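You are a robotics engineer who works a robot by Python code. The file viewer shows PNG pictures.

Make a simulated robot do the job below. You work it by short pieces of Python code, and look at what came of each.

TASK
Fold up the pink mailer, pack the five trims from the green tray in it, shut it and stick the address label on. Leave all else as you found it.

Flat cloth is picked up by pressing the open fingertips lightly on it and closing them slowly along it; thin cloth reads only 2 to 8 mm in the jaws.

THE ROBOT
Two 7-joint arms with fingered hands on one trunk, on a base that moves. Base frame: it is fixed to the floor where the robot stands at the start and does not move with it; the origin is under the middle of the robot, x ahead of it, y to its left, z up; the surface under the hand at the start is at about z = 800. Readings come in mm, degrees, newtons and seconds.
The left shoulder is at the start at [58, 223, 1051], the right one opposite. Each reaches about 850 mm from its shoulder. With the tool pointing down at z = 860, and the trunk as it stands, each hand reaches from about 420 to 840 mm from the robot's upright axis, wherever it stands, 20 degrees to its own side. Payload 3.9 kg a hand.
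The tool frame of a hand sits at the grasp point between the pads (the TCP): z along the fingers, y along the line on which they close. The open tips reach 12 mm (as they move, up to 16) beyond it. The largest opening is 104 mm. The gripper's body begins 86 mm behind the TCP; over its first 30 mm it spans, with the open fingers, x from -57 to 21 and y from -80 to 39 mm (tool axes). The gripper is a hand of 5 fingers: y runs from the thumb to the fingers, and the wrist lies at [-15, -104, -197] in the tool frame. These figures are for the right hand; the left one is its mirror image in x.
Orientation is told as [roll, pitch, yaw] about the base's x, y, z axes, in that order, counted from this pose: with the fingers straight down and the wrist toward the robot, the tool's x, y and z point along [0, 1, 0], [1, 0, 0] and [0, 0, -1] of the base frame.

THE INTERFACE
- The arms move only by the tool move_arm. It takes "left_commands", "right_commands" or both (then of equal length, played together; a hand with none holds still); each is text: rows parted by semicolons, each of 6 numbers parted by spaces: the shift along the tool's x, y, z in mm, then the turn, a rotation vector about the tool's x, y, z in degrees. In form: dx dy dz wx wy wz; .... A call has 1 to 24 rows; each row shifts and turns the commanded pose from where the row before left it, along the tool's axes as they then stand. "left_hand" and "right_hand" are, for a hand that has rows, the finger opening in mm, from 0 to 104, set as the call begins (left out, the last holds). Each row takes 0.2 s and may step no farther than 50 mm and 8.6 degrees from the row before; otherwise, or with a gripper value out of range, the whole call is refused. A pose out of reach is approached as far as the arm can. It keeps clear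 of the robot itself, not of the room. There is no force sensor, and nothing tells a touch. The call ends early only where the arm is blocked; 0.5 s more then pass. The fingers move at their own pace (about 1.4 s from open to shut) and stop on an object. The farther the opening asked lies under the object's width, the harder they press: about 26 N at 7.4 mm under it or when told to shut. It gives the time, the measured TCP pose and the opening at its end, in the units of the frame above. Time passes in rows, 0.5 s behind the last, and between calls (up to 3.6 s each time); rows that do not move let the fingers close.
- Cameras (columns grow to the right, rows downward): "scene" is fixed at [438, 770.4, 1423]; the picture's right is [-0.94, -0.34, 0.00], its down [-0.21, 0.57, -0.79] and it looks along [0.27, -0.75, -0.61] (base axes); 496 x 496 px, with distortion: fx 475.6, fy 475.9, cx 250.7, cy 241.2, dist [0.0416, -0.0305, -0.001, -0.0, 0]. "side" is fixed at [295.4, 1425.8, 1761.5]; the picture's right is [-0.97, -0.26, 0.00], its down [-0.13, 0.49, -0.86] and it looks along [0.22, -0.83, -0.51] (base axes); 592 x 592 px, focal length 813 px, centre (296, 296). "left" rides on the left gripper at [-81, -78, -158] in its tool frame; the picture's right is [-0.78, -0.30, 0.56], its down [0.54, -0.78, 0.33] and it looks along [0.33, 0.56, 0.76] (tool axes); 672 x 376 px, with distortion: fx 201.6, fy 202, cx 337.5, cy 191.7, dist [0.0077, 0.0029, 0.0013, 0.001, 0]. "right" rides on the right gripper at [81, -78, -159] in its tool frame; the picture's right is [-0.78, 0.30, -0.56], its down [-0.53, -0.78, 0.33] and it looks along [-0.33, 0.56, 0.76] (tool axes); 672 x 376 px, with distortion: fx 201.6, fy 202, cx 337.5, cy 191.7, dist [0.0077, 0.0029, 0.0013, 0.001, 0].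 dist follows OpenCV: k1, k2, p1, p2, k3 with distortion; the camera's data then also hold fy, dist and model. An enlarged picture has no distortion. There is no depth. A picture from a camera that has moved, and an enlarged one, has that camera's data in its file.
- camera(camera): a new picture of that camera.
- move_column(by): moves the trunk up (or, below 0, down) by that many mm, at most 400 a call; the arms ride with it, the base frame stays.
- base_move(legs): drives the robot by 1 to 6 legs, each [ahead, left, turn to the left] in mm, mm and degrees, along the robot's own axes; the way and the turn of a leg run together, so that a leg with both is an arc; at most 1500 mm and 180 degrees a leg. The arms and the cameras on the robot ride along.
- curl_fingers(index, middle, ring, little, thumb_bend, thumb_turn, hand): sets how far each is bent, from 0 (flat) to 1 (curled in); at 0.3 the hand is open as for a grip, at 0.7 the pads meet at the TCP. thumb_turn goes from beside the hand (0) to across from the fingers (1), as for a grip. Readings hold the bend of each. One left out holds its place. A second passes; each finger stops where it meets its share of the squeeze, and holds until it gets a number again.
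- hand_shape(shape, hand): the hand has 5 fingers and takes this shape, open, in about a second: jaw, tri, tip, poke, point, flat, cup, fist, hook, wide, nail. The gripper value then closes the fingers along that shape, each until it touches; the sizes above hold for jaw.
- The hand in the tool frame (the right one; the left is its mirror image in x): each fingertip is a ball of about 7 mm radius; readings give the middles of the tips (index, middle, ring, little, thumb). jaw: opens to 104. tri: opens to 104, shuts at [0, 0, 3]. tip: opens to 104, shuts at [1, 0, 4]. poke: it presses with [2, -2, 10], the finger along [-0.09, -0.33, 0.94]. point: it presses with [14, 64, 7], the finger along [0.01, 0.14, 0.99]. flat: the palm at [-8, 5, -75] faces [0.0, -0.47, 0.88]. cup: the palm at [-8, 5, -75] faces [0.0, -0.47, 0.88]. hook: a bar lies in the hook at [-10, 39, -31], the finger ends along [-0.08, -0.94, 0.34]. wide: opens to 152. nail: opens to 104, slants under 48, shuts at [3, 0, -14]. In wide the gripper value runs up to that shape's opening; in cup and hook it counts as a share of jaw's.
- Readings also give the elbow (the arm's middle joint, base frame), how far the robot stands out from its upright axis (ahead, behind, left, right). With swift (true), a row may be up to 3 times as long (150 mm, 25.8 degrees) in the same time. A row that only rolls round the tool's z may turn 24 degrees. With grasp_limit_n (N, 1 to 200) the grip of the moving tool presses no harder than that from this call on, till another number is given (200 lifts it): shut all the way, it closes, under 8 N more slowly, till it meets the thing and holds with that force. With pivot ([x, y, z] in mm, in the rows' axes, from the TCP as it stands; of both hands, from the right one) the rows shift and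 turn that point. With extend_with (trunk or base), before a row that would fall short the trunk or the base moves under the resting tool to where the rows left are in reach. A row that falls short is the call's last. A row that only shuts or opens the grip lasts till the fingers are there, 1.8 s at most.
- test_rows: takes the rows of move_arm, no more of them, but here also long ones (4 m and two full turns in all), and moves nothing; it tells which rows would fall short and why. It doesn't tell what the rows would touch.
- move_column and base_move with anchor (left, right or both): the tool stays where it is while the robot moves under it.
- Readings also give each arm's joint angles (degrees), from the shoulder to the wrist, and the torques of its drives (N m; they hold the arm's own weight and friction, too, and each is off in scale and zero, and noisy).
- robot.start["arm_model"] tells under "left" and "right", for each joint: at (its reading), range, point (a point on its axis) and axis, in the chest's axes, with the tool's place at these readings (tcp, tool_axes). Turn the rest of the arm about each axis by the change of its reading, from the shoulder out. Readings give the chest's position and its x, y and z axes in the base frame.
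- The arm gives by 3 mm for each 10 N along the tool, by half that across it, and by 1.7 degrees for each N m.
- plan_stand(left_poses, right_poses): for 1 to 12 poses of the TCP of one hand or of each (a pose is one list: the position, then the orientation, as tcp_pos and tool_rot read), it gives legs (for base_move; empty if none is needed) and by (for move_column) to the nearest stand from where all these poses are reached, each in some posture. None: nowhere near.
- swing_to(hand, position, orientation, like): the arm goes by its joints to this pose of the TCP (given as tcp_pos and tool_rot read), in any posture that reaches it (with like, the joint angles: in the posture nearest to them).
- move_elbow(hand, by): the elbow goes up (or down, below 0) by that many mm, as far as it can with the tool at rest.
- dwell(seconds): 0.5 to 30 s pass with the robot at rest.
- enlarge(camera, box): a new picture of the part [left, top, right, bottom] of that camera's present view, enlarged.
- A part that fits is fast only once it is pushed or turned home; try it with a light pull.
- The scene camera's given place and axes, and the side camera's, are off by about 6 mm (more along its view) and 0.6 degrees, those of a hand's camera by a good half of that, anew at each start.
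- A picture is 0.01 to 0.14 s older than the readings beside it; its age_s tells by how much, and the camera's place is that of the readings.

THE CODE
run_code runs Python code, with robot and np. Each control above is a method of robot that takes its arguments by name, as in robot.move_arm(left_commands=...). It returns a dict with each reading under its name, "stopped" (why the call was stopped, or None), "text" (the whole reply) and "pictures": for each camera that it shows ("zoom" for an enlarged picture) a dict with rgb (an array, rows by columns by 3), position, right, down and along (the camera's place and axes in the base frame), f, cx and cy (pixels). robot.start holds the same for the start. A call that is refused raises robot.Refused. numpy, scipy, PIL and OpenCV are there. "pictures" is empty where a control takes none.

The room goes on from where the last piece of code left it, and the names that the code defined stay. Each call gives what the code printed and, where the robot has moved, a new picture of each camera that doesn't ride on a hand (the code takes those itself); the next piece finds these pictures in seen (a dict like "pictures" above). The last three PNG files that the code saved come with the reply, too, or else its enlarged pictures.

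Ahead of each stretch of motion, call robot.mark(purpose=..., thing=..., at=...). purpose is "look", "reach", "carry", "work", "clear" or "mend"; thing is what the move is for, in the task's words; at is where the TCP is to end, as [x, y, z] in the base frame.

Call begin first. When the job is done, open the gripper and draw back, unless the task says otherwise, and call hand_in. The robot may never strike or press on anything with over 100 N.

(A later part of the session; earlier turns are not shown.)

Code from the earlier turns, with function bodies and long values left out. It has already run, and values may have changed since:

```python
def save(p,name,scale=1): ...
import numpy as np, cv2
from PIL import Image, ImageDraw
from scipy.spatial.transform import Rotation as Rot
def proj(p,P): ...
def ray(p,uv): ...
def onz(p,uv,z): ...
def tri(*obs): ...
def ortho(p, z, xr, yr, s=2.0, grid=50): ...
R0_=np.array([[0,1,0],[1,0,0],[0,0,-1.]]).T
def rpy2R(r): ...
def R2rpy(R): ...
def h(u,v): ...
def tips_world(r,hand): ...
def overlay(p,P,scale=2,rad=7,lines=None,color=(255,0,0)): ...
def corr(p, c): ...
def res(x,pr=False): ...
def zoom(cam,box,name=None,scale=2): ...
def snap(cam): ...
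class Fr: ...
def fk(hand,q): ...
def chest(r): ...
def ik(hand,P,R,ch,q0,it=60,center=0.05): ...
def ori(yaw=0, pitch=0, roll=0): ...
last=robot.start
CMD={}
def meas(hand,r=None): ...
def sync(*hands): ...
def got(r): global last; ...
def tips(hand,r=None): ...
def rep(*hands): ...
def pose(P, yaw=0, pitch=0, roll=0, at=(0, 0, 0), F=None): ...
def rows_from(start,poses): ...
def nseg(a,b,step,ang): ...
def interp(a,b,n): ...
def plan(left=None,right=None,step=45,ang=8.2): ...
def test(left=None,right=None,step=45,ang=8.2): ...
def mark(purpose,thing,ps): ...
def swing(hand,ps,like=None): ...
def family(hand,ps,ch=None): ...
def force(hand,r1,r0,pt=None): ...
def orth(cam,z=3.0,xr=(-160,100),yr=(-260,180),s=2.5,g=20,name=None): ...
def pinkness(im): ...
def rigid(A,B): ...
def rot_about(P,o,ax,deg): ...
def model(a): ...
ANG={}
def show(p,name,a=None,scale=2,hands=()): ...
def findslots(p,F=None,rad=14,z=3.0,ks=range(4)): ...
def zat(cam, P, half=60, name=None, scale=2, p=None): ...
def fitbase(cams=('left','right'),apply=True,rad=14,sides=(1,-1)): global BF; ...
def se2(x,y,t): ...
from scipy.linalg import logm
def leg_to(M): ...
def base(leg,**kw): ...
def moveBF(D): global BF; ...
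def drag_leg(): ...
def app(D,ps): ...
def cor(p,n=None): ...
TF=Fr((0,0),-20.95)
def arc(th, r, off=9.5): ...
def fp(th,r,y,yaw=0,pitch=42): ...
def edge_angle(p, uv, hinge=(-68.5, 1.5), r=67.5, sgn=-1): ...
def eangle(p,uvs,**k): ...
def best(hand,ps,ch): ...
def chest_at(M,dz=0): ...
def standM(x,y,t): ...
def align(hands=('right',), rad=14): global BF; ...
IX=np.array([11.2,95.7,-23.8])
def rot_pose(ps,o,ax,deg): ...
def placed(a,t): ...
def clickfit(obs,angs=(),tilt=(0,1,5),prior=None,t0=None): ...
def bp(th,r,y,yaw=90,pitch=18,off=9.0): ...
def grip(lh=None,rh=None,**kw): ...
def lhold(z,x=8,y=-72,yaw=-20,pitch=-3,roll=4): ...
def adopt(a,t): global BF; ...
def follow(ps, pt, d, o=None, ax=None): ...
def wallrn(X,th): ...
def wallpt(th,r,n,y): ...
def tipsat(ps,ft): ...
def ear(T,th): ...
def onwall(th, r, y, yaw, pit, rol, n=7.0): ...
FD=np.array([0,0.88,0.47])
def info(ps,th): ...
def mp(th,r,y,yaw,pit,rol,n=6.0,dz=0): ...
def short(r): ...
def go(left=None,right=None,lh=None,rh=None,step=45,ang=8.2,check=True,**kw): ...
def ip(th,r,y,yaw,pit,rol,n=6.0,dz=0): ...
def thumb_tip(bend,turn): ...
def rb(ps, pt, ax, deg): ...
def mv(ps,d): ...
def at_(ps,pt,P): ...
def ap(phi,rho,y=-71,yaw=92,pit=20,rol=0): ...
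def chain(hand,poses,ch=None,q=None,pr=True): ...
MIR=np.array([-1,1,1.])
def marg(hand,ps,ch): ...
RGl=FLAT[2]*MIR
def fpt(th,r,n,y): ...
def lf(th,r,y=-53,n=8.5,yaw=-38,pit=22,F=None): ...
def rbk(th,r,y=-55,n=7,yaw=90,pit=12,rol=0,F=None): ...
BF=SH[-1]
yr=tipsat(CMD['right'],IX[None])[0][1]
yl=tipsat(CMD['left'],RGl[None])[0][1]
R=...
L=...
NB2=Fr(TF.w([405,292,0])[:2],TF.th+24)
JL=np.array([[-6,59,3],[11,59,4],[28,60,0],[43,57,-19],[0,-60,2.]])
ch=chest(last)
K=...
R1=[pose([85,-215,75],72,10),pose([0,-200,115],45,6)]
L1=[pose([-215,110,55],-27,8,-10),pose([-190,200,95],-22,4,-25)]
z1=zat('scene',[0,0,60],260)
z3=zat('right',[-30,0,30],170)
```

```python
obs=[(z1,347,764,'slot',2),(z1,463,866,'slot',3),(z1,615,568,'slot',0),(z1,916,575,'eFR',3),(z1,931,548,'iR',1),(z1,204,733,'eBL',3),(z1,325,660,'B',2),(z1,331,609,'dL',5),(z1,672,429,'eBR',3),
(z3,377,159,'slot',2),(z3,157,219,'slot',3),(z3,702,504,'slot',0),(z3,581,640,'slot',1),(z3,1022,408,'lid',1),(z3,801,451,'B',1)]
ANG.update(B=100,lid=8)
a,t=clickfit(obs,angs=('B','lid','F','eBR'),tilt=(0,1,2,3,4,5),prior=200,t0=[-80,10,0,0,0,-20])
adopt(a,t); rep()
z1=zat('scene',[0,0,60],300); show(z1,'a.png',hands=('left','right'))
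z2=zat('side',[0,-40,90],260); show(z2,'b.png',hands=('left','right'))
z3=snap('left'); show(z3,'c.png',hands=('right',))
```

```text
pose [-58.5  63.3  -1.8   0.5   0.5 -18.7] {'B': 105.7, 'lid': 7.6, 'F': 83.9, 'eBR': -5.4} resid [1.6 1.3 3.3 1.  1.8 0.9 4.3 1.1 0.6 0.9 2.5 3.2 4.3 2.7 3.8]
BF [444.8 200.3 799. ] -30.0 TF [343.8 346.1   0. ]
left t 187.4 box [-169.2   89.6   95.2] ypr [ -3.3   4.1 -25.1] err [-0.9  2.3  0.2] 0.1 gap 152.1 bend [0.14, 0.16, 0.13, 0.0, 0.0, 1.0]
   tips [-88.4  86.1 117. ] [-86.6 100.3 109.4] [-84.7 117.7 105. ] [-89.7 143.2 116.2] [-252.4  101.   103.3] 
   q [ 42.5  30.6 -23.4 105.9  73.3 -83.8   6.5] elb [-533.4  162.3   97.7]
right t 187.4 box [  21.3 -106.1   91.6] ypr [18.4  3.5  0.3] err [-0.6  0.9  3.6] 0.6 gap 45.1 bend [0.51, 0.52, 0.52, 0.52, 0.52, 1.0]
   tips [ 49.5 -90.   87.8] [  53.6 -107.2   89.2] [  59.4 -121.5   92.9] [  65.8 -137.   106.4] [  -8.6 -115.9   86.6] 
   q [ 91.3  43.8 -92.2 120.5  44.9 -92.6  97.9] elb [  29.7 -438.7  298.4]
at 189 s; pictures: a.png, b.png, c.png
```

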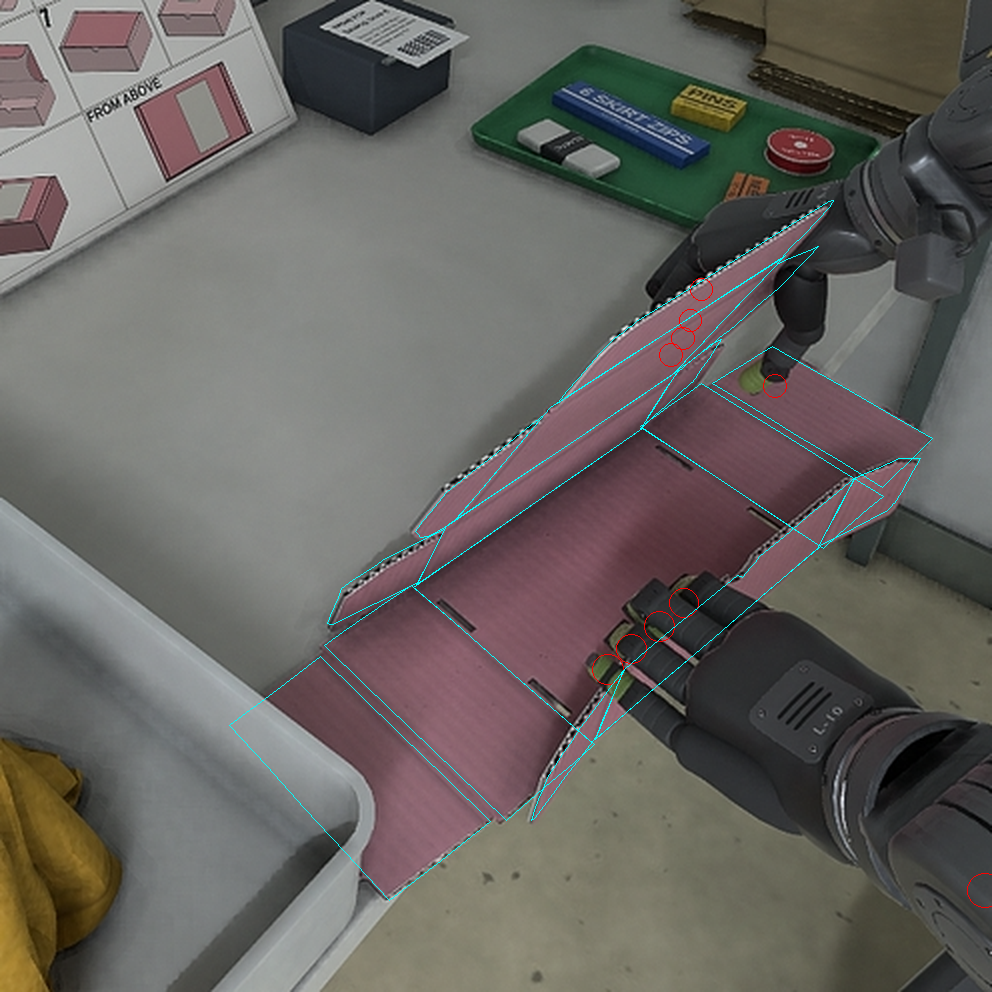

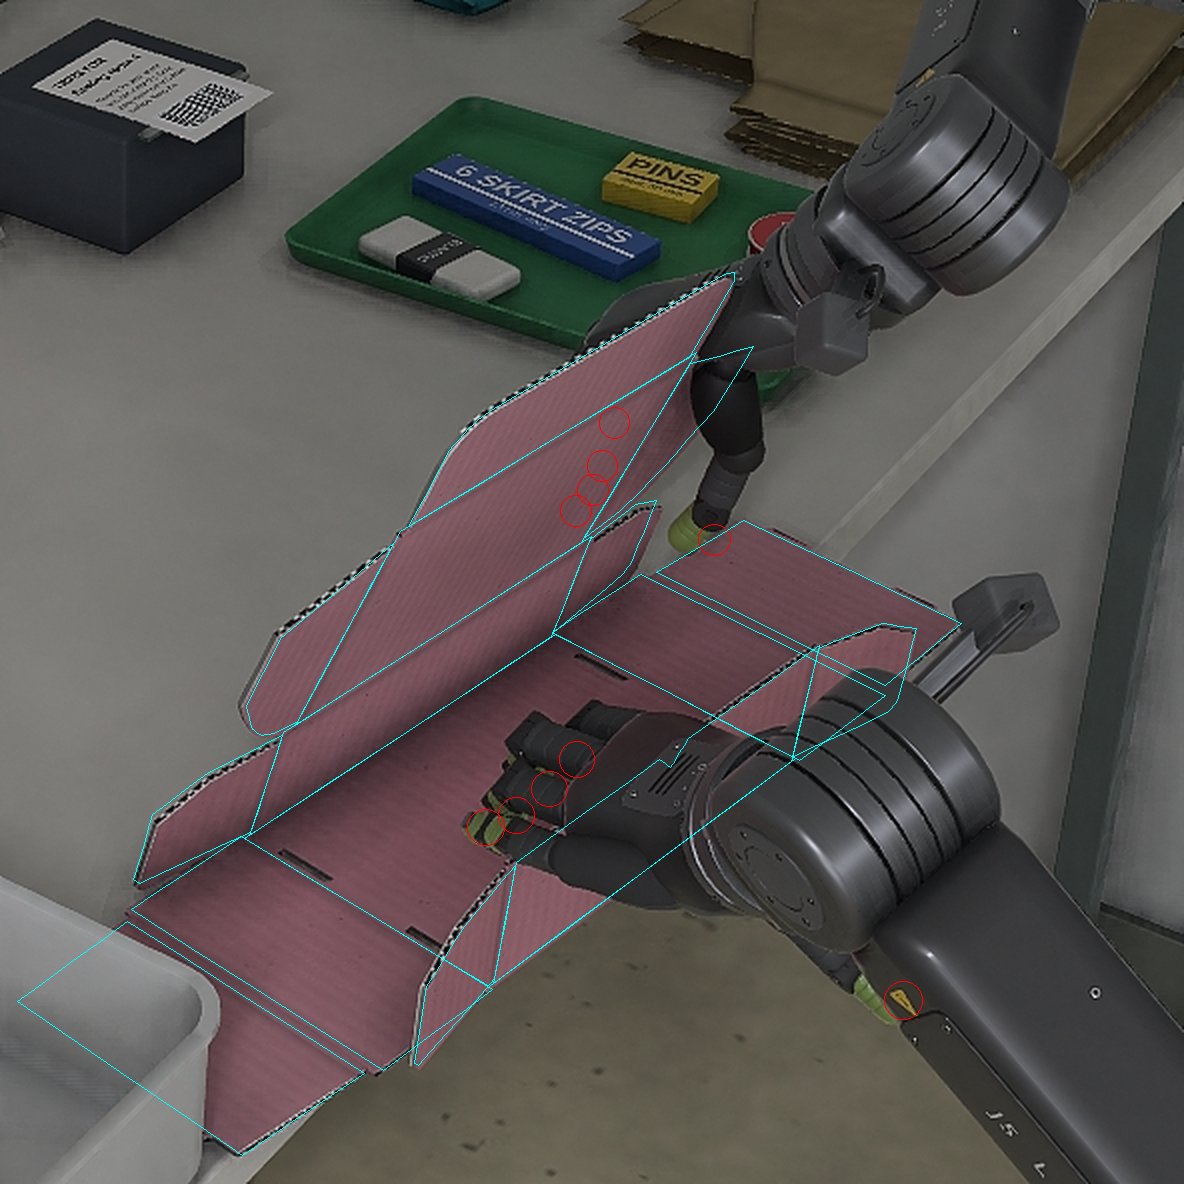

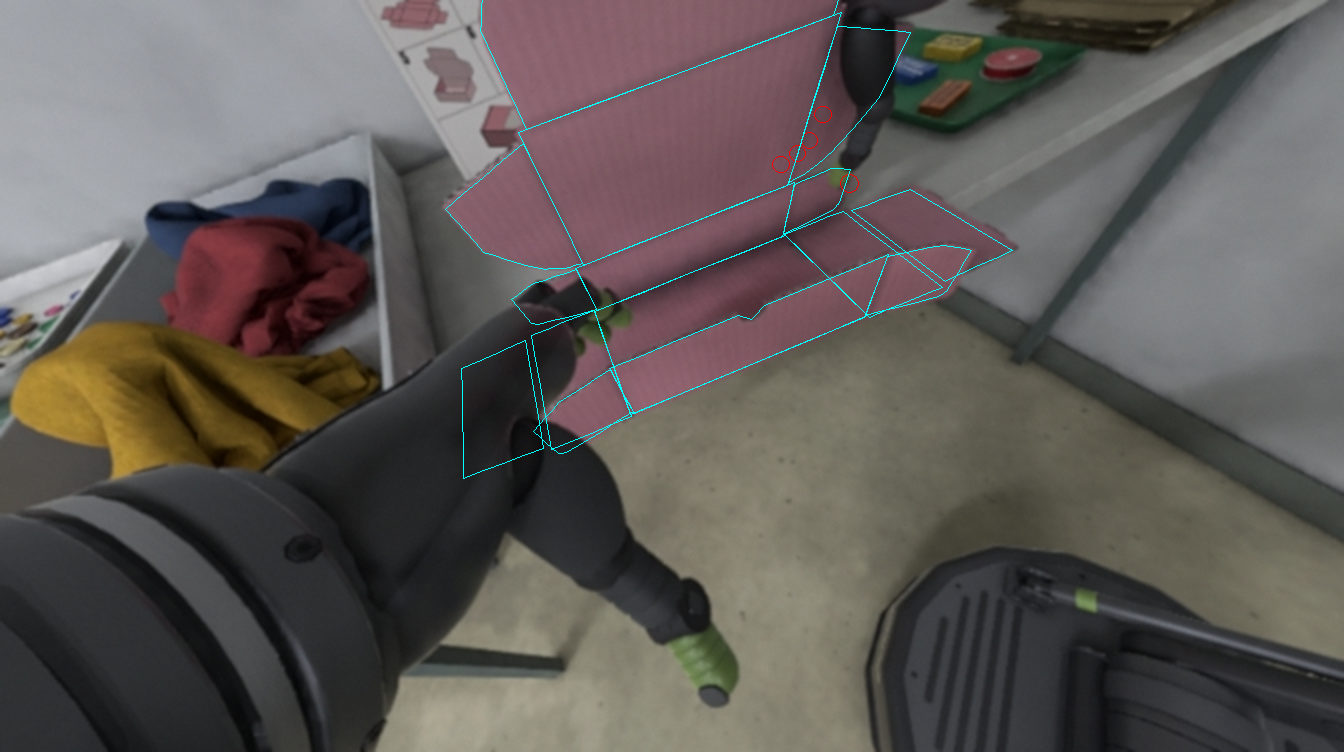

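```python
JR=JL*MIR
fitbase(('scene','side','right'),rad=12)
NB3=Fr(TF.w([402,285,0])[:2],TF.th-24); print(NB3.c,NB3.th,NB3.l(np.r_[last['robot x, y, heading'][:2],799]),last['robot x, y, heading'][2]-NB3.th)
LP=[pose([-110,65,105],-2,4,-10),pose([-77,45,92],0,5,0),pose([-75,45,45],0,5,0)]
chain('left',LP)
K=[('left',pose([-70,45,45],0,3,F=NB3)),
('right',pose([14,-180,36],20,0,45,F=NB3)),('right',pose([0,-143,36],0,0,45,F=NB3)),('right',pose([0,-82,36],-4,0,45,F=NB3)),
('right',pose([-28,-222,-36],70,40,at=JR[1],F=NB3)),('right',pose([0,-186,79],85,38,at=JR[1],F=NB3)),('right',pose([0,-97,111],90,30,at=JR[1],F=NB3)),('right',pose([-8,-104,35],90,0,F=NB3))]
def standF(F,x,y,t): p=F.w([x,y,0]); return se2(p[0],p[1],F.th+t)
print('now',[round(marg(h_,s,chest(last))) for h_,s in K])
for x,y,t_ in [(-520,-300,35),(-520,-200,25),(-560,-200,15),(-560,-100,15),(-560,-100,0),(-500,-300,20),(-480,-350,40)]:
    print(x,y,t_,[round(marg(h_,s,chest_at(standF(NB3,x,y,t_)))) for h_,s in K],TF.l(NB3.w([x,y,0])).round())
```

```text
scene 2 0.2 2.0 0.95
   scene 3 0.8 2.7 0.88
   scene 0 -0.2 2.0 0.95
   scene 1 0.8 2.7 0.8
   side 2 -0.2 2.3 0.94
   side 0 -0.8 2.0 0.95
   right 2 -0.5 -2.3 0.96
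   right 3 -0.8 -1.7 0.94
   right 0 -2.5 -2.3 0.95
   right 1 -2.8 -1.3 0.92
shift [-0.6  0.6] turn -0.25 resid 2.8
BF [444.6 201.2 799. ] -30.27
[477.3 122.4 799. ] -44.95 [-458.4 -356.4    0. ] 53.95
l tcp [-110.   65.  105.] wrist [-225.  118.  289.] elb [-491.  187.  160.] [ 60.  31. -48. 106.  61. -75.  19.] e 0.0 mg 38
l tcp [-77.  45.  92.] wrist [-198.   60.  279.] elb [-457.  188.  187.] [ 68.  27. -63. 106.  49. -72.  30.] e 0.0 mg 38
l tcp [-75.  45.  45.] wrist [-196.   60.  232.] elb [-466.  185.  174.] [ 65.  28. -67. 104.  45. -66.  31.] e 0.0 mg 40
now [33, 11, 8, 16, 21, 13, 15, 29]
-520 -300 35 [45, 30, 23, 30, 34, 33, 36, 46] [-195.  222.    0.]
-520 -200 25 [35, 34, 22, 26, 40, 40, 39, 44] [-154.  314.    0.]
-560 -200 15 [36, 51, 38, 40, 53, 51, 50, 42] [-191.  330.    0.]
-560 -100 15 [28, 51, 34, 34, 49, 41, 43, 40] [-150.  421.    0.]
-560 -100 0 [25, 51, 47, 40, 49, 35, 38, 37] [-150.  421.    0.]
-500 -300 20 [34, 39, 32, 29, 39, 40, 45, 41] [-177.  214.    0.]
-480 -350 40 [47, 23, 19, 28, 27, 23, 28, 45] [-179.  160.    0.]
at 189 s; pictures: 730_zoom.png, 732_zoom.png, 733_zoom.png
```

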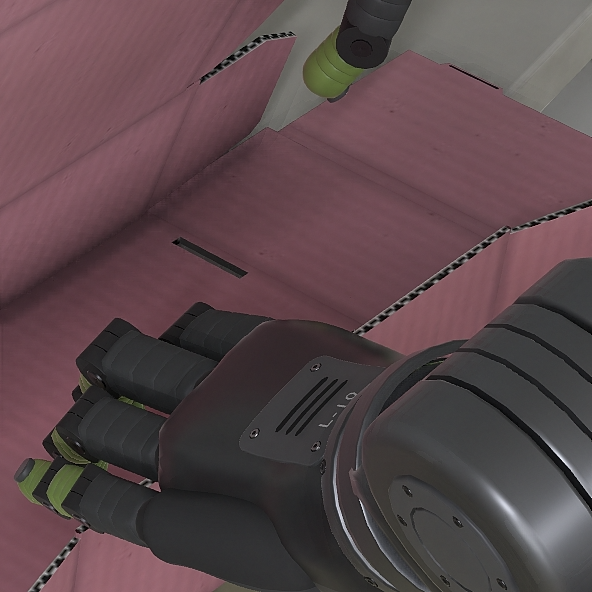

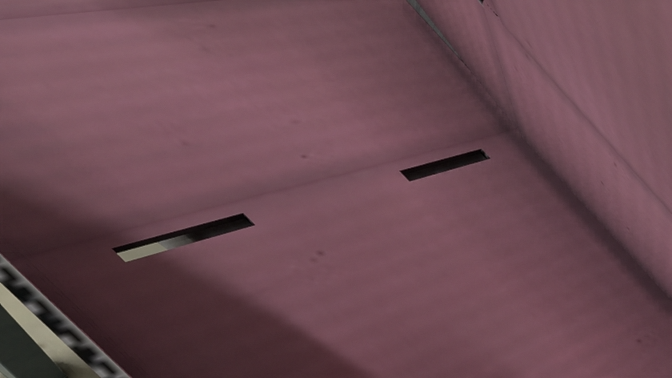

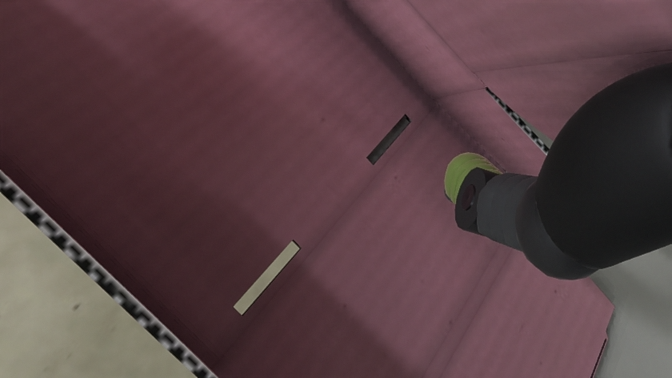

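```python
MCP=np.array([[12,11,-71],[-9,14,-69],[-29,11,-71],[-46,4,-75.]]); LF=[(47,51),(50,56),(47,51),(38,44)]
def jaw_tips(gap):
    g=[0,45,104,152]
    T=np.array([[[6,7,4],[-11,7,4],[-27,8,0],[-42,10,-12],[0,-8,3]],[[6,31,5],[-11,30,4],[-27,31,0],[-43,31,-14],[0,-31,3]],[[6,59,3],[-11,59,4],[-28,60,0],[-43,57,-19],[0,-60,2]],[[7,83,-15],[-11,84,-13],[-28,84,-18],[-46,77,-37],[0,-83,-15]]],float)
    return np.array([[np.interp(gap,g,T[:,i,j]) for j in range(3)] for i in range(5)])
def spheres(hand,T):
    # T: fingertips of the RIGHT hand model (tool frame); gives points, radii, names
    P=[];Rr=[];N=[]
    for i,nm in enumerate(('index','middle','ring','little')):
        a,b=MCP[i],T[i]; d=np.linalg.norm(b-a); e=(b-a)/d; l1,l2=LF[i]; l2=min(l2,l2*(0.75+0.25*d/(l1+l2)))
        x=min(l1,(d*d+l1*l1-l2*l2)/(2*d)); hh=np.sqrt(max(0,l1*l1-x*x)); n=np.array([0,e[2],-e[1]]); n/=np.linalg.norm(n); pip=a+x*e+hh*n
        dip=(pip+b)/2+n*hh*0.15
        for p,r in [(b,7),((b+dip)/2,7.5),(dip,8.5),((dip+pip)/2,8.5),(pip,10),(pip*2/3+a/3,10),(pip/3+a*2/3,10),(a,12)]: P.append(p);Rr.append(r);N.append(nm)
    a=np.array([8,-38,-95.]); b=T[4]; d=np.linalg.norm(b-a); out=np.array([0.3*b[0]/50,-1,0.]); out-=out@(b-a)*(b-a)/d/d; out/=np.linalg.norm(out); hh=np.clip(np.sqrt(max(0,54**2-(d/2)**2)),0,18)
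    for f_,r in zip(np.linspace(0,1,8),(18,17,15,12,11,10,8.5,7.5)): P.append(a+(b-a)*f_+out*hh*np.sin(np.pi*f_));Rr.append(r);N.append('thumb')
    for s in (-20,-40,-60,-78):
        for x in (8,-16,-42): P.append(np.array([x*(1 if s>-70 else .7),14,-69])+s*FD);Rr.append(16);N.append('palm')
    for p,r,nm in [((-15,-68,-135),34,'wrist'),((-15,-104,-197),46,'wrist'),((81,-82,-166),24,'cam'),((45,-88,-170),12,'cam')]: P.append(np.array(p,float));Rr.append(r);N.append(nm)
    P=np.array(P); return (P*MIR if hand=='left' else P),np.array(Rr),np.array(N)
from matplotlib.path import Path as MPath
```

```text
Traceback (most recent call last):
  File "code117", line 21, in <module>
    from matplotlib.path import Path as MPath
ModuleNotFoundError: No module named 'matplotlib'
at 189 s; pictures: none, as the robot has not moved
```

```python
def polydist(P,X):
    o=X[0]; n=np.cross(X[1]-X[0],X[-2]-X[0]); n/=np.linalg.norm(n); e1=(X[1]-X[0])/np.linalg.norm(X[1]-X[0]); e2=np.cross(n,e1)
    q=np.c_[(P-o)@e1,(P-o)@e2]; V=np.c_[(X-o)@e1,(X-o)@e2]; ins=np.zeros(len(P),bool); de=np.full(len(P),1e9)
    for a,b in zip(V[:-1],V[1:]):
        tt=np.clip((q-a)@(b-a)/((b-a)@(b-a)),0,1); de=np.minimum(de,np.linalg.norm(q-a-tt[:,None]*(b-a),axis=1))
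        if a[1]!=b[1]: ins^=((a[1]>q[:,1])!=(b[1]>q[:,1]))&(q[:,0]<a[0]+(q[:,1]-a[1])*(b[0]-a[0])/(b[1]-a[1]))
    return np.hypot(np.where(ins,0,de),(P-o)@n)-1.5
OBS={'table':((324,-900,-40),(1100,1100,0)),'bin':((335,592,0),(900,950,85)),'tray':((403,-230,0),(712,-3,20)),'disp':((765,-80,0),(900,45,78)),'card':((840,70,0),(950,490,265))}
def boxdist(P,b):
    lo,hi=np.array(b[0]),np.array(b[1]); d=np.maximum(lo-P,P-hi); return np.where((d<0).all(1),d.max(1),np.linalg.norm(np.maximum(d,0),axis=1))
def handpts(hand,ps,T):
    P,Rr,N=spheres(hand,T); return ps[0]+P@ps[1].T,Rr,N
def cur_T(hand): return np.array(last[hand+'_fingertips'])*(MIR if hand=='left' else 1)
def clear(hand,poses,T=None,start=True,a=None,F=None,lim=8,other=None,skip=()):
    F=F or BF; m=model(ANG if a is None else a); cur=CMD[hand] if start is True else (start or poses[0])
    for k,s in enumerate(poses):
        Tk=cur_T(hand) if T is None else (T[k] if isinstance(T,list) else T)
        if np.isscalar(Tk): Tk=jaw_tips(Tk)
        res={}
        for p in interp(cur,s,max(1,nseg(cur,s,8,3))):
            W,Rr,N=handpts(hand,p,Tk); Pb=F.l(W); Pt=TF.l(W)
            D={nm:polydist(Pb,X)-Rr for nm,X in m.items()}; D.update({nm:boxdist(Pt,b)-Rr for nm,b in OBS.items()})
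            if other is not None: D['other']=(np.linalg.norm(W[:,None]-other[0][None],axis=2)-other[1][None]).min(1)-Rr
            for nm,d in D.items():
                i=d.argmin()
                if nm not in skip and d[i]<res.get(nm,(lim,))[0]: res[nm]=(d[i],N[i])
        print(' ',hand[0],k,F.l(s[0]).round(),{nm:(round(float(v[0])),str(v[1])) for nm,v in res.items()}); cur=s
def other_of(hand,ps=None,T=None):
    W,Rr,N=handpts(hand,ps or meas(hand),cur_T(hand) if T is None else T); return W,Rr
clear('left',LP,T=[140,100,60],other=other_of('right'),lim=25)
W,Rr,N=handpts('right',meas('right'),cur_T('right')); W2,R2_,_=handpts('left',meas('left'),cur_T('left'))
im=overlay(z1,None,2); d=ImageDraw.Draw(im)
for X,r in zip(np.vstack([W,W2]),np.r_[Rr,R2_]):
    u,v=(proj(z1,X)[0]+.5)*2-.5; rr=r*z1['f']/((X-z1['position'])@z1['along'])*2; d.ellipse([u-rr,v-rr,u+rr,v+rr],outline=(255,255,0))
im.save('a.png')
```

```text
l 0 [-110.   65.  105.] {}
  l 1 [-77.  45.  92.] {'lid': (23, 'middle')}
  l 2 [-75.  45.  45.] {}
at 189 s; pictures: a.png
```

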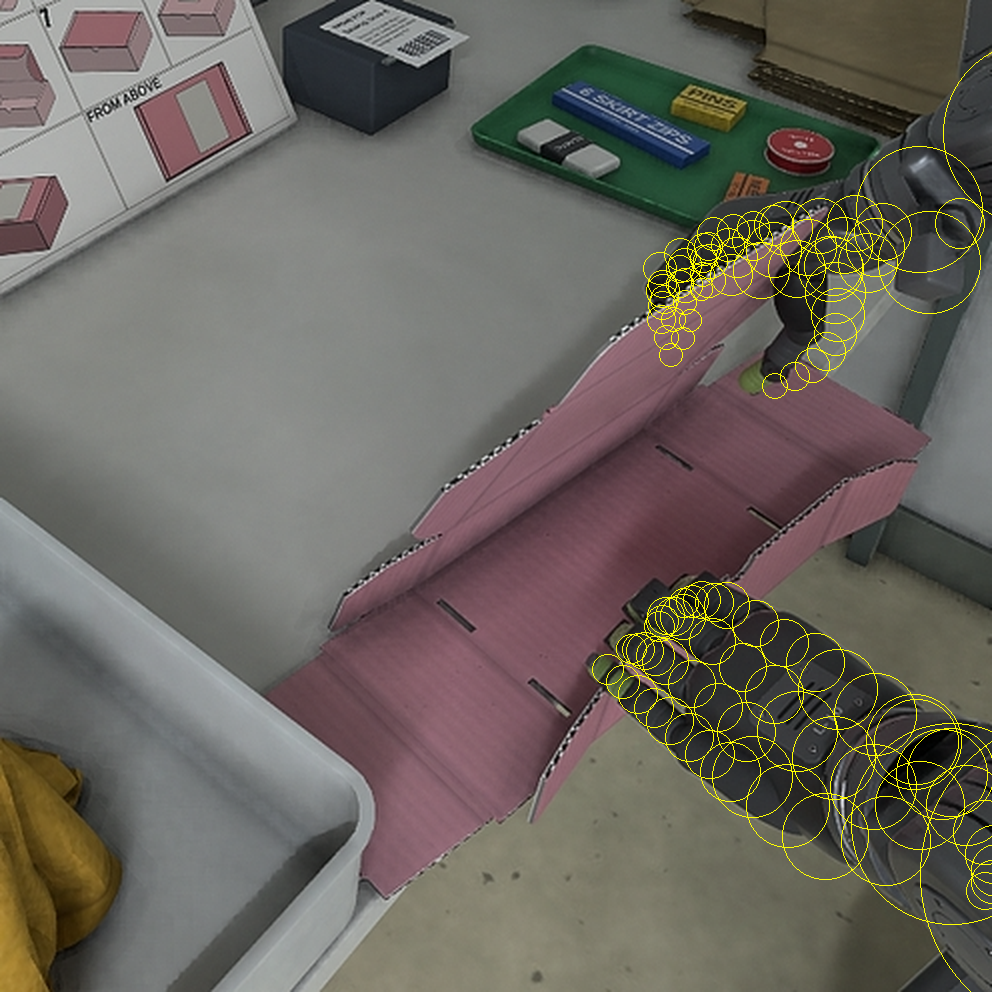

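```python
_sph=spheres
def spheres(hand,T):
    P,Rr,N=_sph('right',T); k=np.where(N=='thumb')[0]; a=np.array([8,-34,-93.])
    P[k]=[a+(T[4]-a)*f_+np.array([0,-4,0])*np.sin(np.pi*f_) for f_ in np.linspace(0,1,8)]
    Rr=Rr+np.where((N=='palm'),3,0)
    return (P*MIR if hand=='left' else P),Rr,N
mark('mend','front wall of the pink mailer',LP[-1])
go(left=LP[:2],lh=56,step=22)
go(left=LP[2:],step=16); rep('left')
fitbase(('left',),apply=False)
z3=zat('left',[-50,20,30],140); show(z3,'c.png',hands=('left',))
z1=zat('scene',[-30,30,50],160); show(z1,'a.png',hands=('left','right'))
```

```text
left t 191.4 box [-75.3  47.   46.9] ypr [-0.   5.1  0.1] err [-0.3  2.   1.9] 0.1 gap 54.9 bend [0.48, 0.48, 0.48, 0.49, 0.5, 1.0]
   tips [-39.4  39.8  45.9] [-39.8  57.9  46. ] [-39.5  73.9  49.8] [-40.1  89.5  62.4] [-110.7   47.3   41.6] 
   q [ 49.2  18.9 -45.4 104.6  36.8 -78.4  15.6] elb [-462.1  127.4   99.6]
   left 0 -1.2 -1.7 0.95
too few slots
at 191 s; pictures: scene, side, c.png, a.png
```

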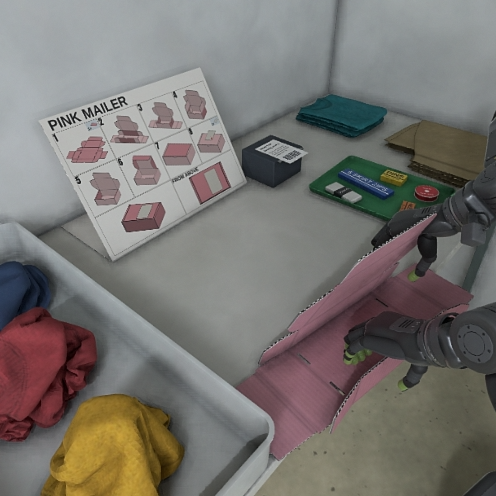

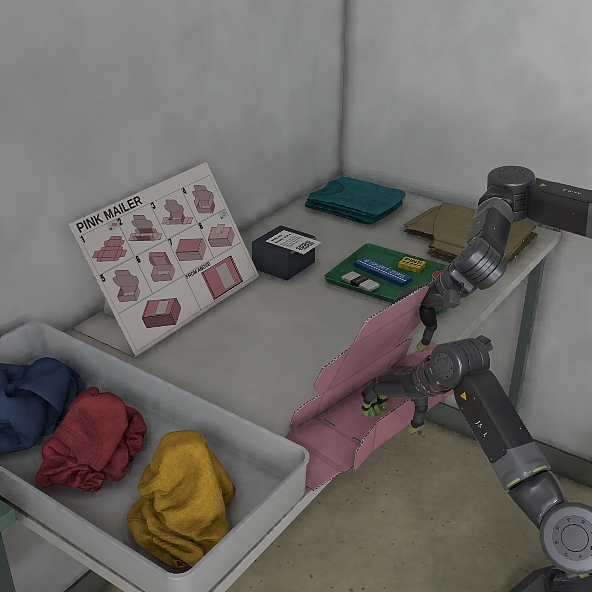

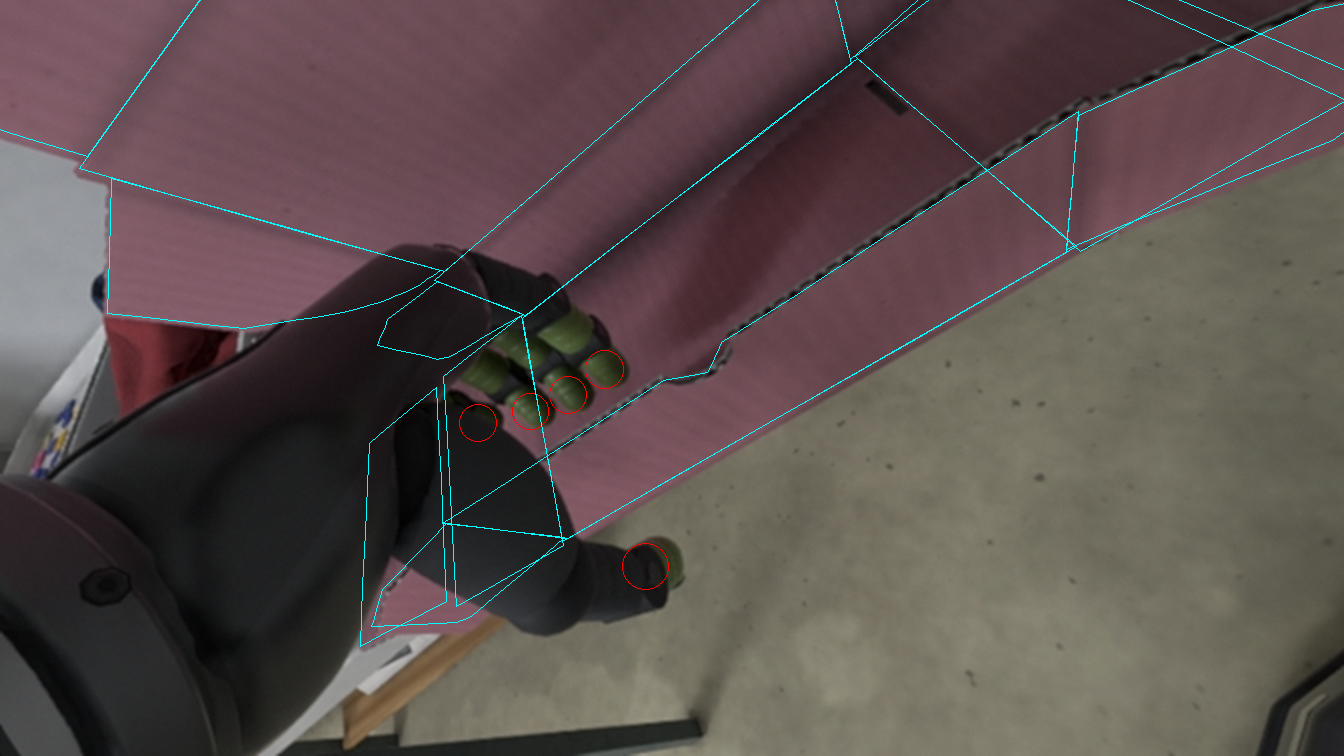

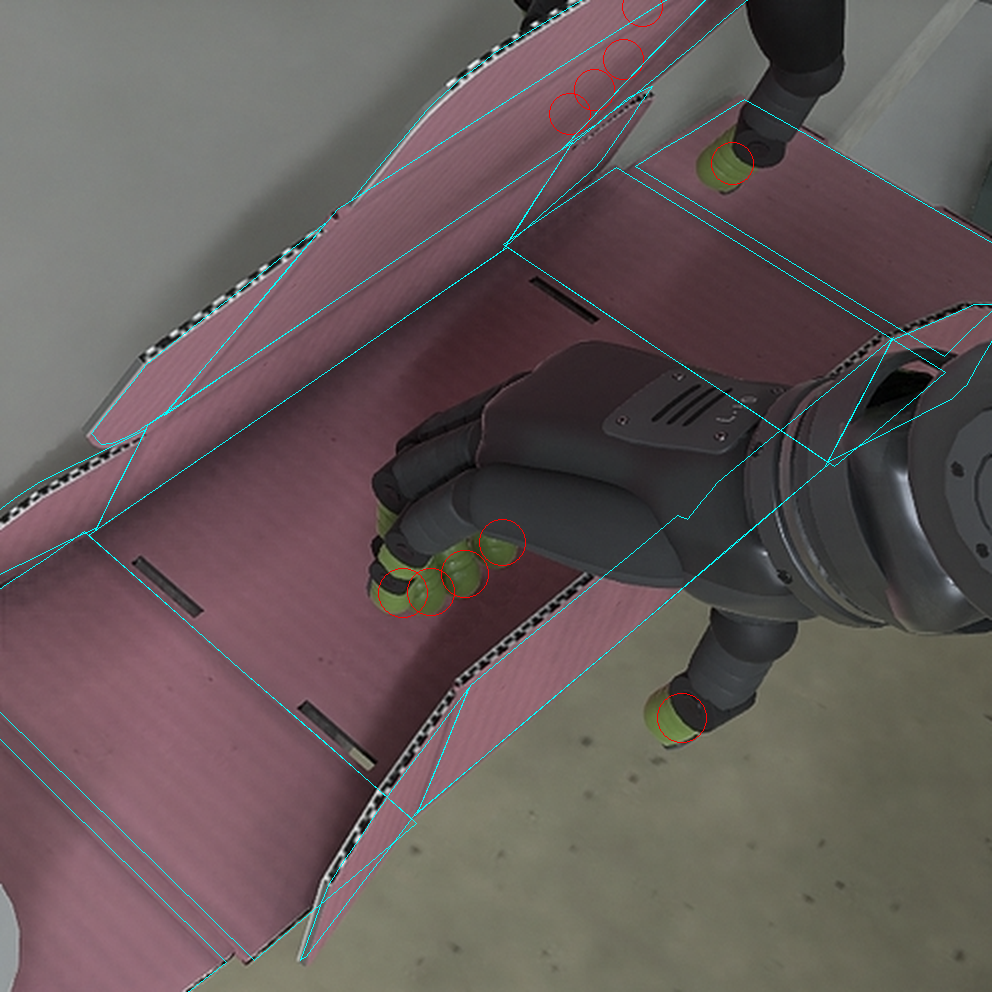

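```python
go(left=[mv(CMD['left'],[3,0,-1])],lh=0); grip(lh=0); rep('left')
c0=CMD['right']
RX=[mv(c0,[6,-25,12]),mv(c0,[40,-60,14]),mv(c0,[58,-105,14])]
mark('clear','dust flap of the pink mailer',RX[-1])
go(right=RX,step=18); rep()
ANG.update(B=84,lid=4,F=85)
fitbase(('scene','side'),apply=False)
z1=zat('scene',[0,0,60],300); show(z1,'a.png',hands=('left','right'))
```

```text
left t 192.9 box [-71.6  47.4  45. ] ypr [-0.   5.2  0.1] err [0.4 2.4 1. ] 0.2 gap 15.6 bend [0.64, 0.64, 0.64, 0.61, 0.64, 1.0]
   tips [-56.4  41.3  42.9] [-57.8  58.2  42.1] [-56.2  73.6  47.1] [-50.9  89.2  58.5] [-88.5  46.4  40.9] 
   q [ 49.3  18.6 -45.5 104.   36.7 -78.1  15.4] elb [-458.5  129.1  102.4]
left t 195.1 box [-72.7  46.   44.8] ypr [-0.2  5.2  0.1] err [-0.7  1.   0.8] 0.3 gap 0.2 bend [0.71, 0.71, 0.71, 0.71, 0.7, 1.0]
   tips [-67.4  38.9  40.8] [-68.2  55.6  41.6] [-69.2  74.   45.1] [-71.7  88.5  56.6] [-79.6  44.6  41.7] 
   q [ 49.4  18.7 -45.4 104.2  36.9 -78.1  15.2] elb [-459.3  127.2   97.5]
right t 195.1 box [  81.1 -211.3  103.3] ypr [18.8  3.2  0.1] err [0.2 1.2 1.3] 0.3 gap 46.0 bend [0.52, 0.52, 0.52, 0.52, 0.51, 1.0]
   tips [ 107.7 -195.9  101. ] [ 113.2 -212.6  101.3] [ 119.3 -226.5  105.3] [ 125.4 -240.8  117.2] [  52.1 -220.8   98.2] 
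   q [ 93.   66.4 -91.3 126.5  47.3 -82.3  84.3] elb [   3.9 -564.9  308.6]
   scene 2 0.5 4.7 0.9
   scene 3 1.2 0.3 0.88
   scene 0 11.2 4.7 0.9
   side 2 0.5 4.7 0.89
   side 3 0.2 0.3 0.76
shift [6.  2.6] turn 3.07 resid 0.6
at 195 s; pictures: scene, side, a.png
```

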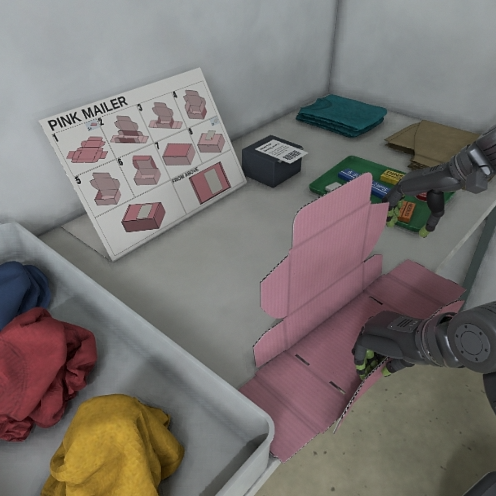

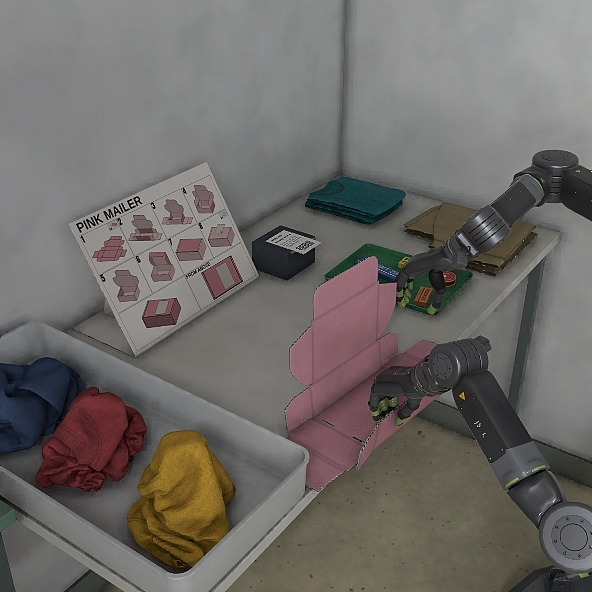

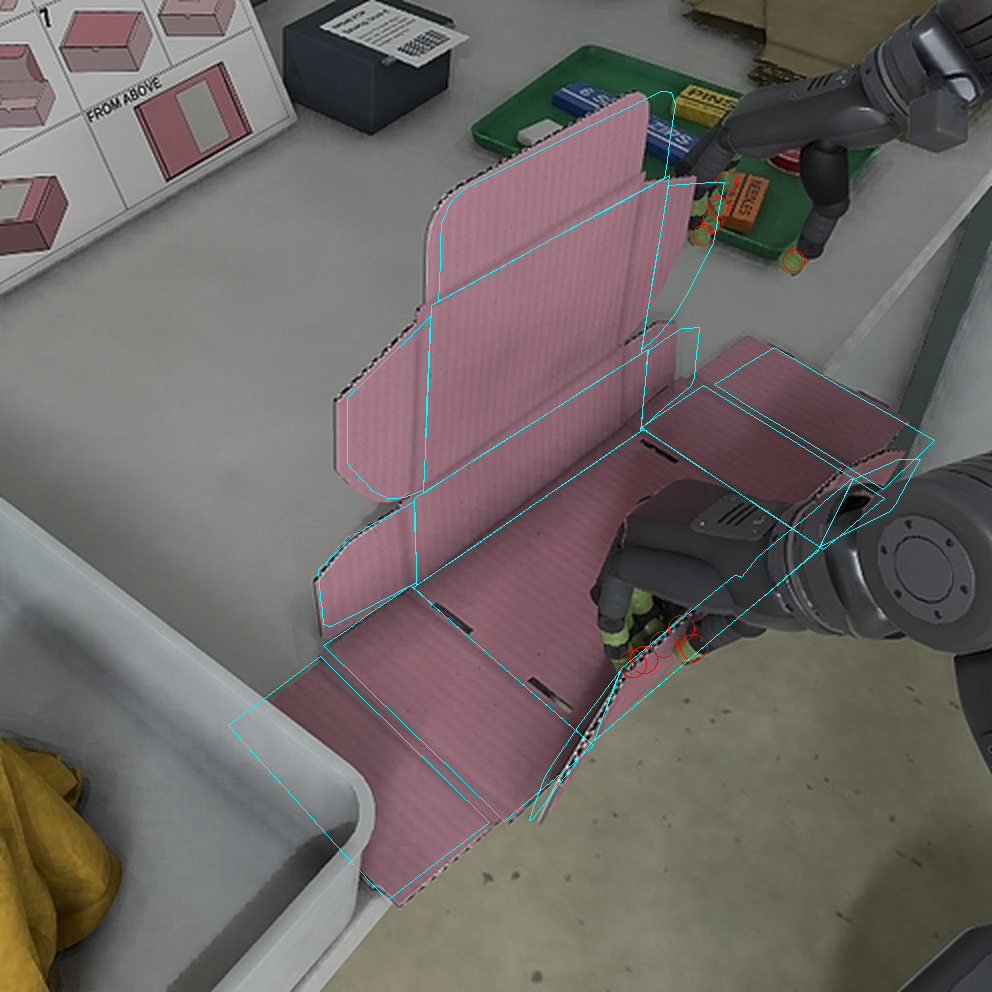

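```python
fitbase(('scene','side'))
def rel(ps,F0,F1,dz=0): return (F1.w(F0.l(ps[0]))+[0,0,dz],F1.R@F0.R.T@ps[1])
def midF(F0,F1,f,ft=None): return Fr((F0.c+(F1.c-F0.c)*f)[:2],F0.th+(F1.th-F0.th)*(f if ft is None else ft))
Fs=[midF(BF,NB3,0.45,0.15),midF(BF,NB3,0.8,0.6),NB3]
L=[rel(CMD['left'],BF,F_,dz) for F_,dz in zip(Fs,(2,2,-6))]
R=[pose([85,-235,110],22,3,8,F=Fs[0]),pose([70,-240,110],30,3,20,F=Fs[1]),pose([55,-245,105],35,2,30,F=NB3)]
for F_,r_,l_ in zip(Fs,R,L):
    m=model(ANG); print('bin gap',boxdist(TF.l(F_.w(m['iL'])),OBS['bin']).min().round(),'tray gap',boxdist(TF.l(F_.w(m['iR'])),OBS['tray']).min().round(),TF.l(F_.c).round()); clear('right',[r_],start=r_,F=F_,lim=30)
chain('left',L); chain('right',R)
save(snap('right'),'a.png')
```

```text
scene 2 0.5 4.7 0.9
   scene 3 1.2 0.3 0.88
   scene 0 11.2 4.7 0.9
   side 2 0.5 4.7 0.89
   side 3 0.2 0.3 0.76
shift [6.  2.6] turn 3.07 resid 0.6
BF [451.1 200.5 799. ] -27.2
bin gap 17.0 tray gap 68.0 [373. 320.   0.]
  r 0 [  85. -235.  110.] {}
bin gap 38.0 tray gap 50.0 [392. 298.   0.]
  r 0 [  70. -240.  110.] {}
bin gap 54.0 tray gap 57.0 [402. 285.   0.]
  r 0 [  55. -245.  105.] {}
l tcp [-47.  24.  46.] wrist [-165.   51.  233.] elb [-430.  161.  133.] [ 58.  18. -56.  98.  41. -72.  20.] e 0.0 mg 41
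l tcp [-18.  14.  46.] wrist [-132.   57.  233.] elb [-406.  165.  161.] [ 65.  16. -62.  89.  51. -65.  12.] e 0.0 mg 39
l tcp [ 1. 10. 38.] wrist [-106.   67.  225.] elb [-390.  161.  176.] [ 68.  14. -65.  81.  60. -59.   1.] e 0.0 mg 37
r tcp [ 101. -265.  110.] wrist [   7. -342.  297.] elb [ -77. -633.  303.] [ 83.  80. -81. 122.  54. -64.  69.] e 0.0 mg 22
r tcp [  72. -295.  110.] wrist [  -8. -409.  284.] elb [-131. -684.  320.] [ 73.  94. -75. 127.  60. -46.  69.] e 0.0 mg 17
r tcp [  37. -308.  105.] wrist [ -35. -446.  264.] elb [-169. -706.  345.] [ 66. 103. -76. 132.  60. -31.  76.] e 0.0 mg 12
at 195 s; pictures: a.png
```

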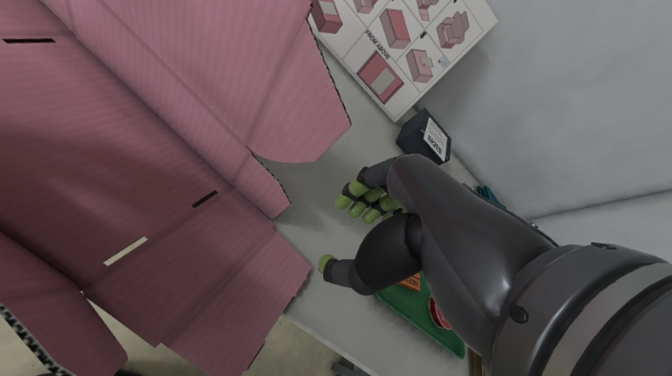

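```python
from scipy.linalg import expm
M1=standF(TF,-190,285,0); M0=se2(*last['robot x, y, heading']); leg=leg_to(M1); print(leg)
Lg=np.real(logm(np.linalg.inv(M0)@M1))
R=[pose([85,-235,110],22,3,8,F=Fs[0]),pose([85,-235,110],34,3,20,F=Fs[1]),pose([85,-235,110],45,2,30,F=NB3)]
ride=[app(M0@expm(Lg*f_)@np.linalg.inv(M0),R[-1]) for f_ in (0.33,0.66,1)]
clear('right',ride,start=R[-1],F=NB3,lim=40); print(Rot.from_matrix(NB3.R.T@ride[-1][1]@R0_.T).as_euler('ZYX',degrees=True))
chain('right',R)
ch=chest_at(M1); print([round(marg(h_,s,ch)) for h_,s in K])
for f_ in (0.33,0.66,1): print(best('left',L[-1],chest_at(M0@expm(Lg*f_)))[1:4])
```

```text
[  8.8 143.3 -30. ]
  r 0 [  64. -297.  110.] {}
  r 1 [  33. -354.  110.] {}
  r 2 [  -9. -407.  110.] {}
[15. -2. 30.]
r tcp [ 101. -265.  110.] wrist [   7. -342.  297.] elb [ -77. -633.  303.] [ 83.  80. -81. 122.  54. -64.  69.] e 0.0 mg 22
r tcp [  87. -293.  110.] wrist [  16. -412.  284.] elb [-125. -679.  317.] [ 74.  92. -75. 122.  67. -43.  58.] e 0.0 mg 22
r tcp [  68. -307.  110.] wrist [  22. -456.  269.] elb [-152. -697.  334.] [ 67.  99. -74. 120.  90. -30.  39.] e 0.0 mg 24
[39, 40, 29, 35, 43, 44, 47, 43]
(array([ 67.,  21., -65.,  88.,  54., -60.,  13.]), np.float64(0.0), 44)
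(array([ 64.,  27., -63.,  95.,  47., -63.,  23.]), np.float64(0.0), 49)
(array([ 53.,  29., -50., 103.,  37., -73.,  27.]), np.float64(0.0), 41)
at 195 s; pictures: none, as the robot has not moved
```

```python
R=[pose([85,-235,110],22,3,8,F=Fs[0]),pose([70,-240,110],30,3,20,F=Fs[1]),pose([55,-245,105],35,2,30,F=NB3)]
mark('mend','pink mailer',L[-1])
go(left=L,right=R,step=16,ang=5); BF=NB3
fitbase(('scene','side'),apply=True)
keep=CMD['left']
base(leg,anchor='both'); print(short(last),last['robot x, y, heading']); rep()
align(('right',))
z1=zat('scene',[0,0,60],300); show(z1,'a.png',hands=('left','right'))
z3=zat('right',[0,-100,30],200); show(z3,'c.png',hands=('right',))
```

```text
too few slots
[] [-81.6, 331.6, -20.3]
left t 203.1 box [-81.   49.4  41.4] ypr [-2.8  5.3 -0.1] err [-5.4  2.9  3.4] 0.4 gap 0.2 bend [0.7, 0.71, 0.72, 0.72, 0.7, 1.0]
   tips [-73.8  44.6  37.9] [-76.4  61.8  36.8] [-78.1  76.5  41.4] [-79.7  91.   54.7] [-86.6  49.4  39.2] 
   q [ 47.1  24.1 -40.4 104.3  33.8 -78.2  20.2] elb [-455.3  174.5  103.3]
right t 203.1 box [  54.2 -237.7  106.9] ypr [35.6  1.8 30.2] err [-0.8  7.3  1.9] 0.6 gap 46.0 bend [0.52, 0.52, 0.52, 0.52, 0.51, 1.0]
   tips [  74.4 -214.4  107.4] [  83.5 -226.9   98.9] [  93.5 -238.1   94.7] [ 106.2 -252.9   97.2] [  28.1 -253.9  103.1] 
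   q [ 89.   65.4 -90.1  96.8 101.2 -38.3  22.9] elb [-153.4 -632.4  301. ]
too few slots
too few slots
OFF [ 1.7  2.6 -2.5] BF [477.3 122.4 799. ] -44.95
at 203 s; pictures: scene, side, a.png, c.png
```

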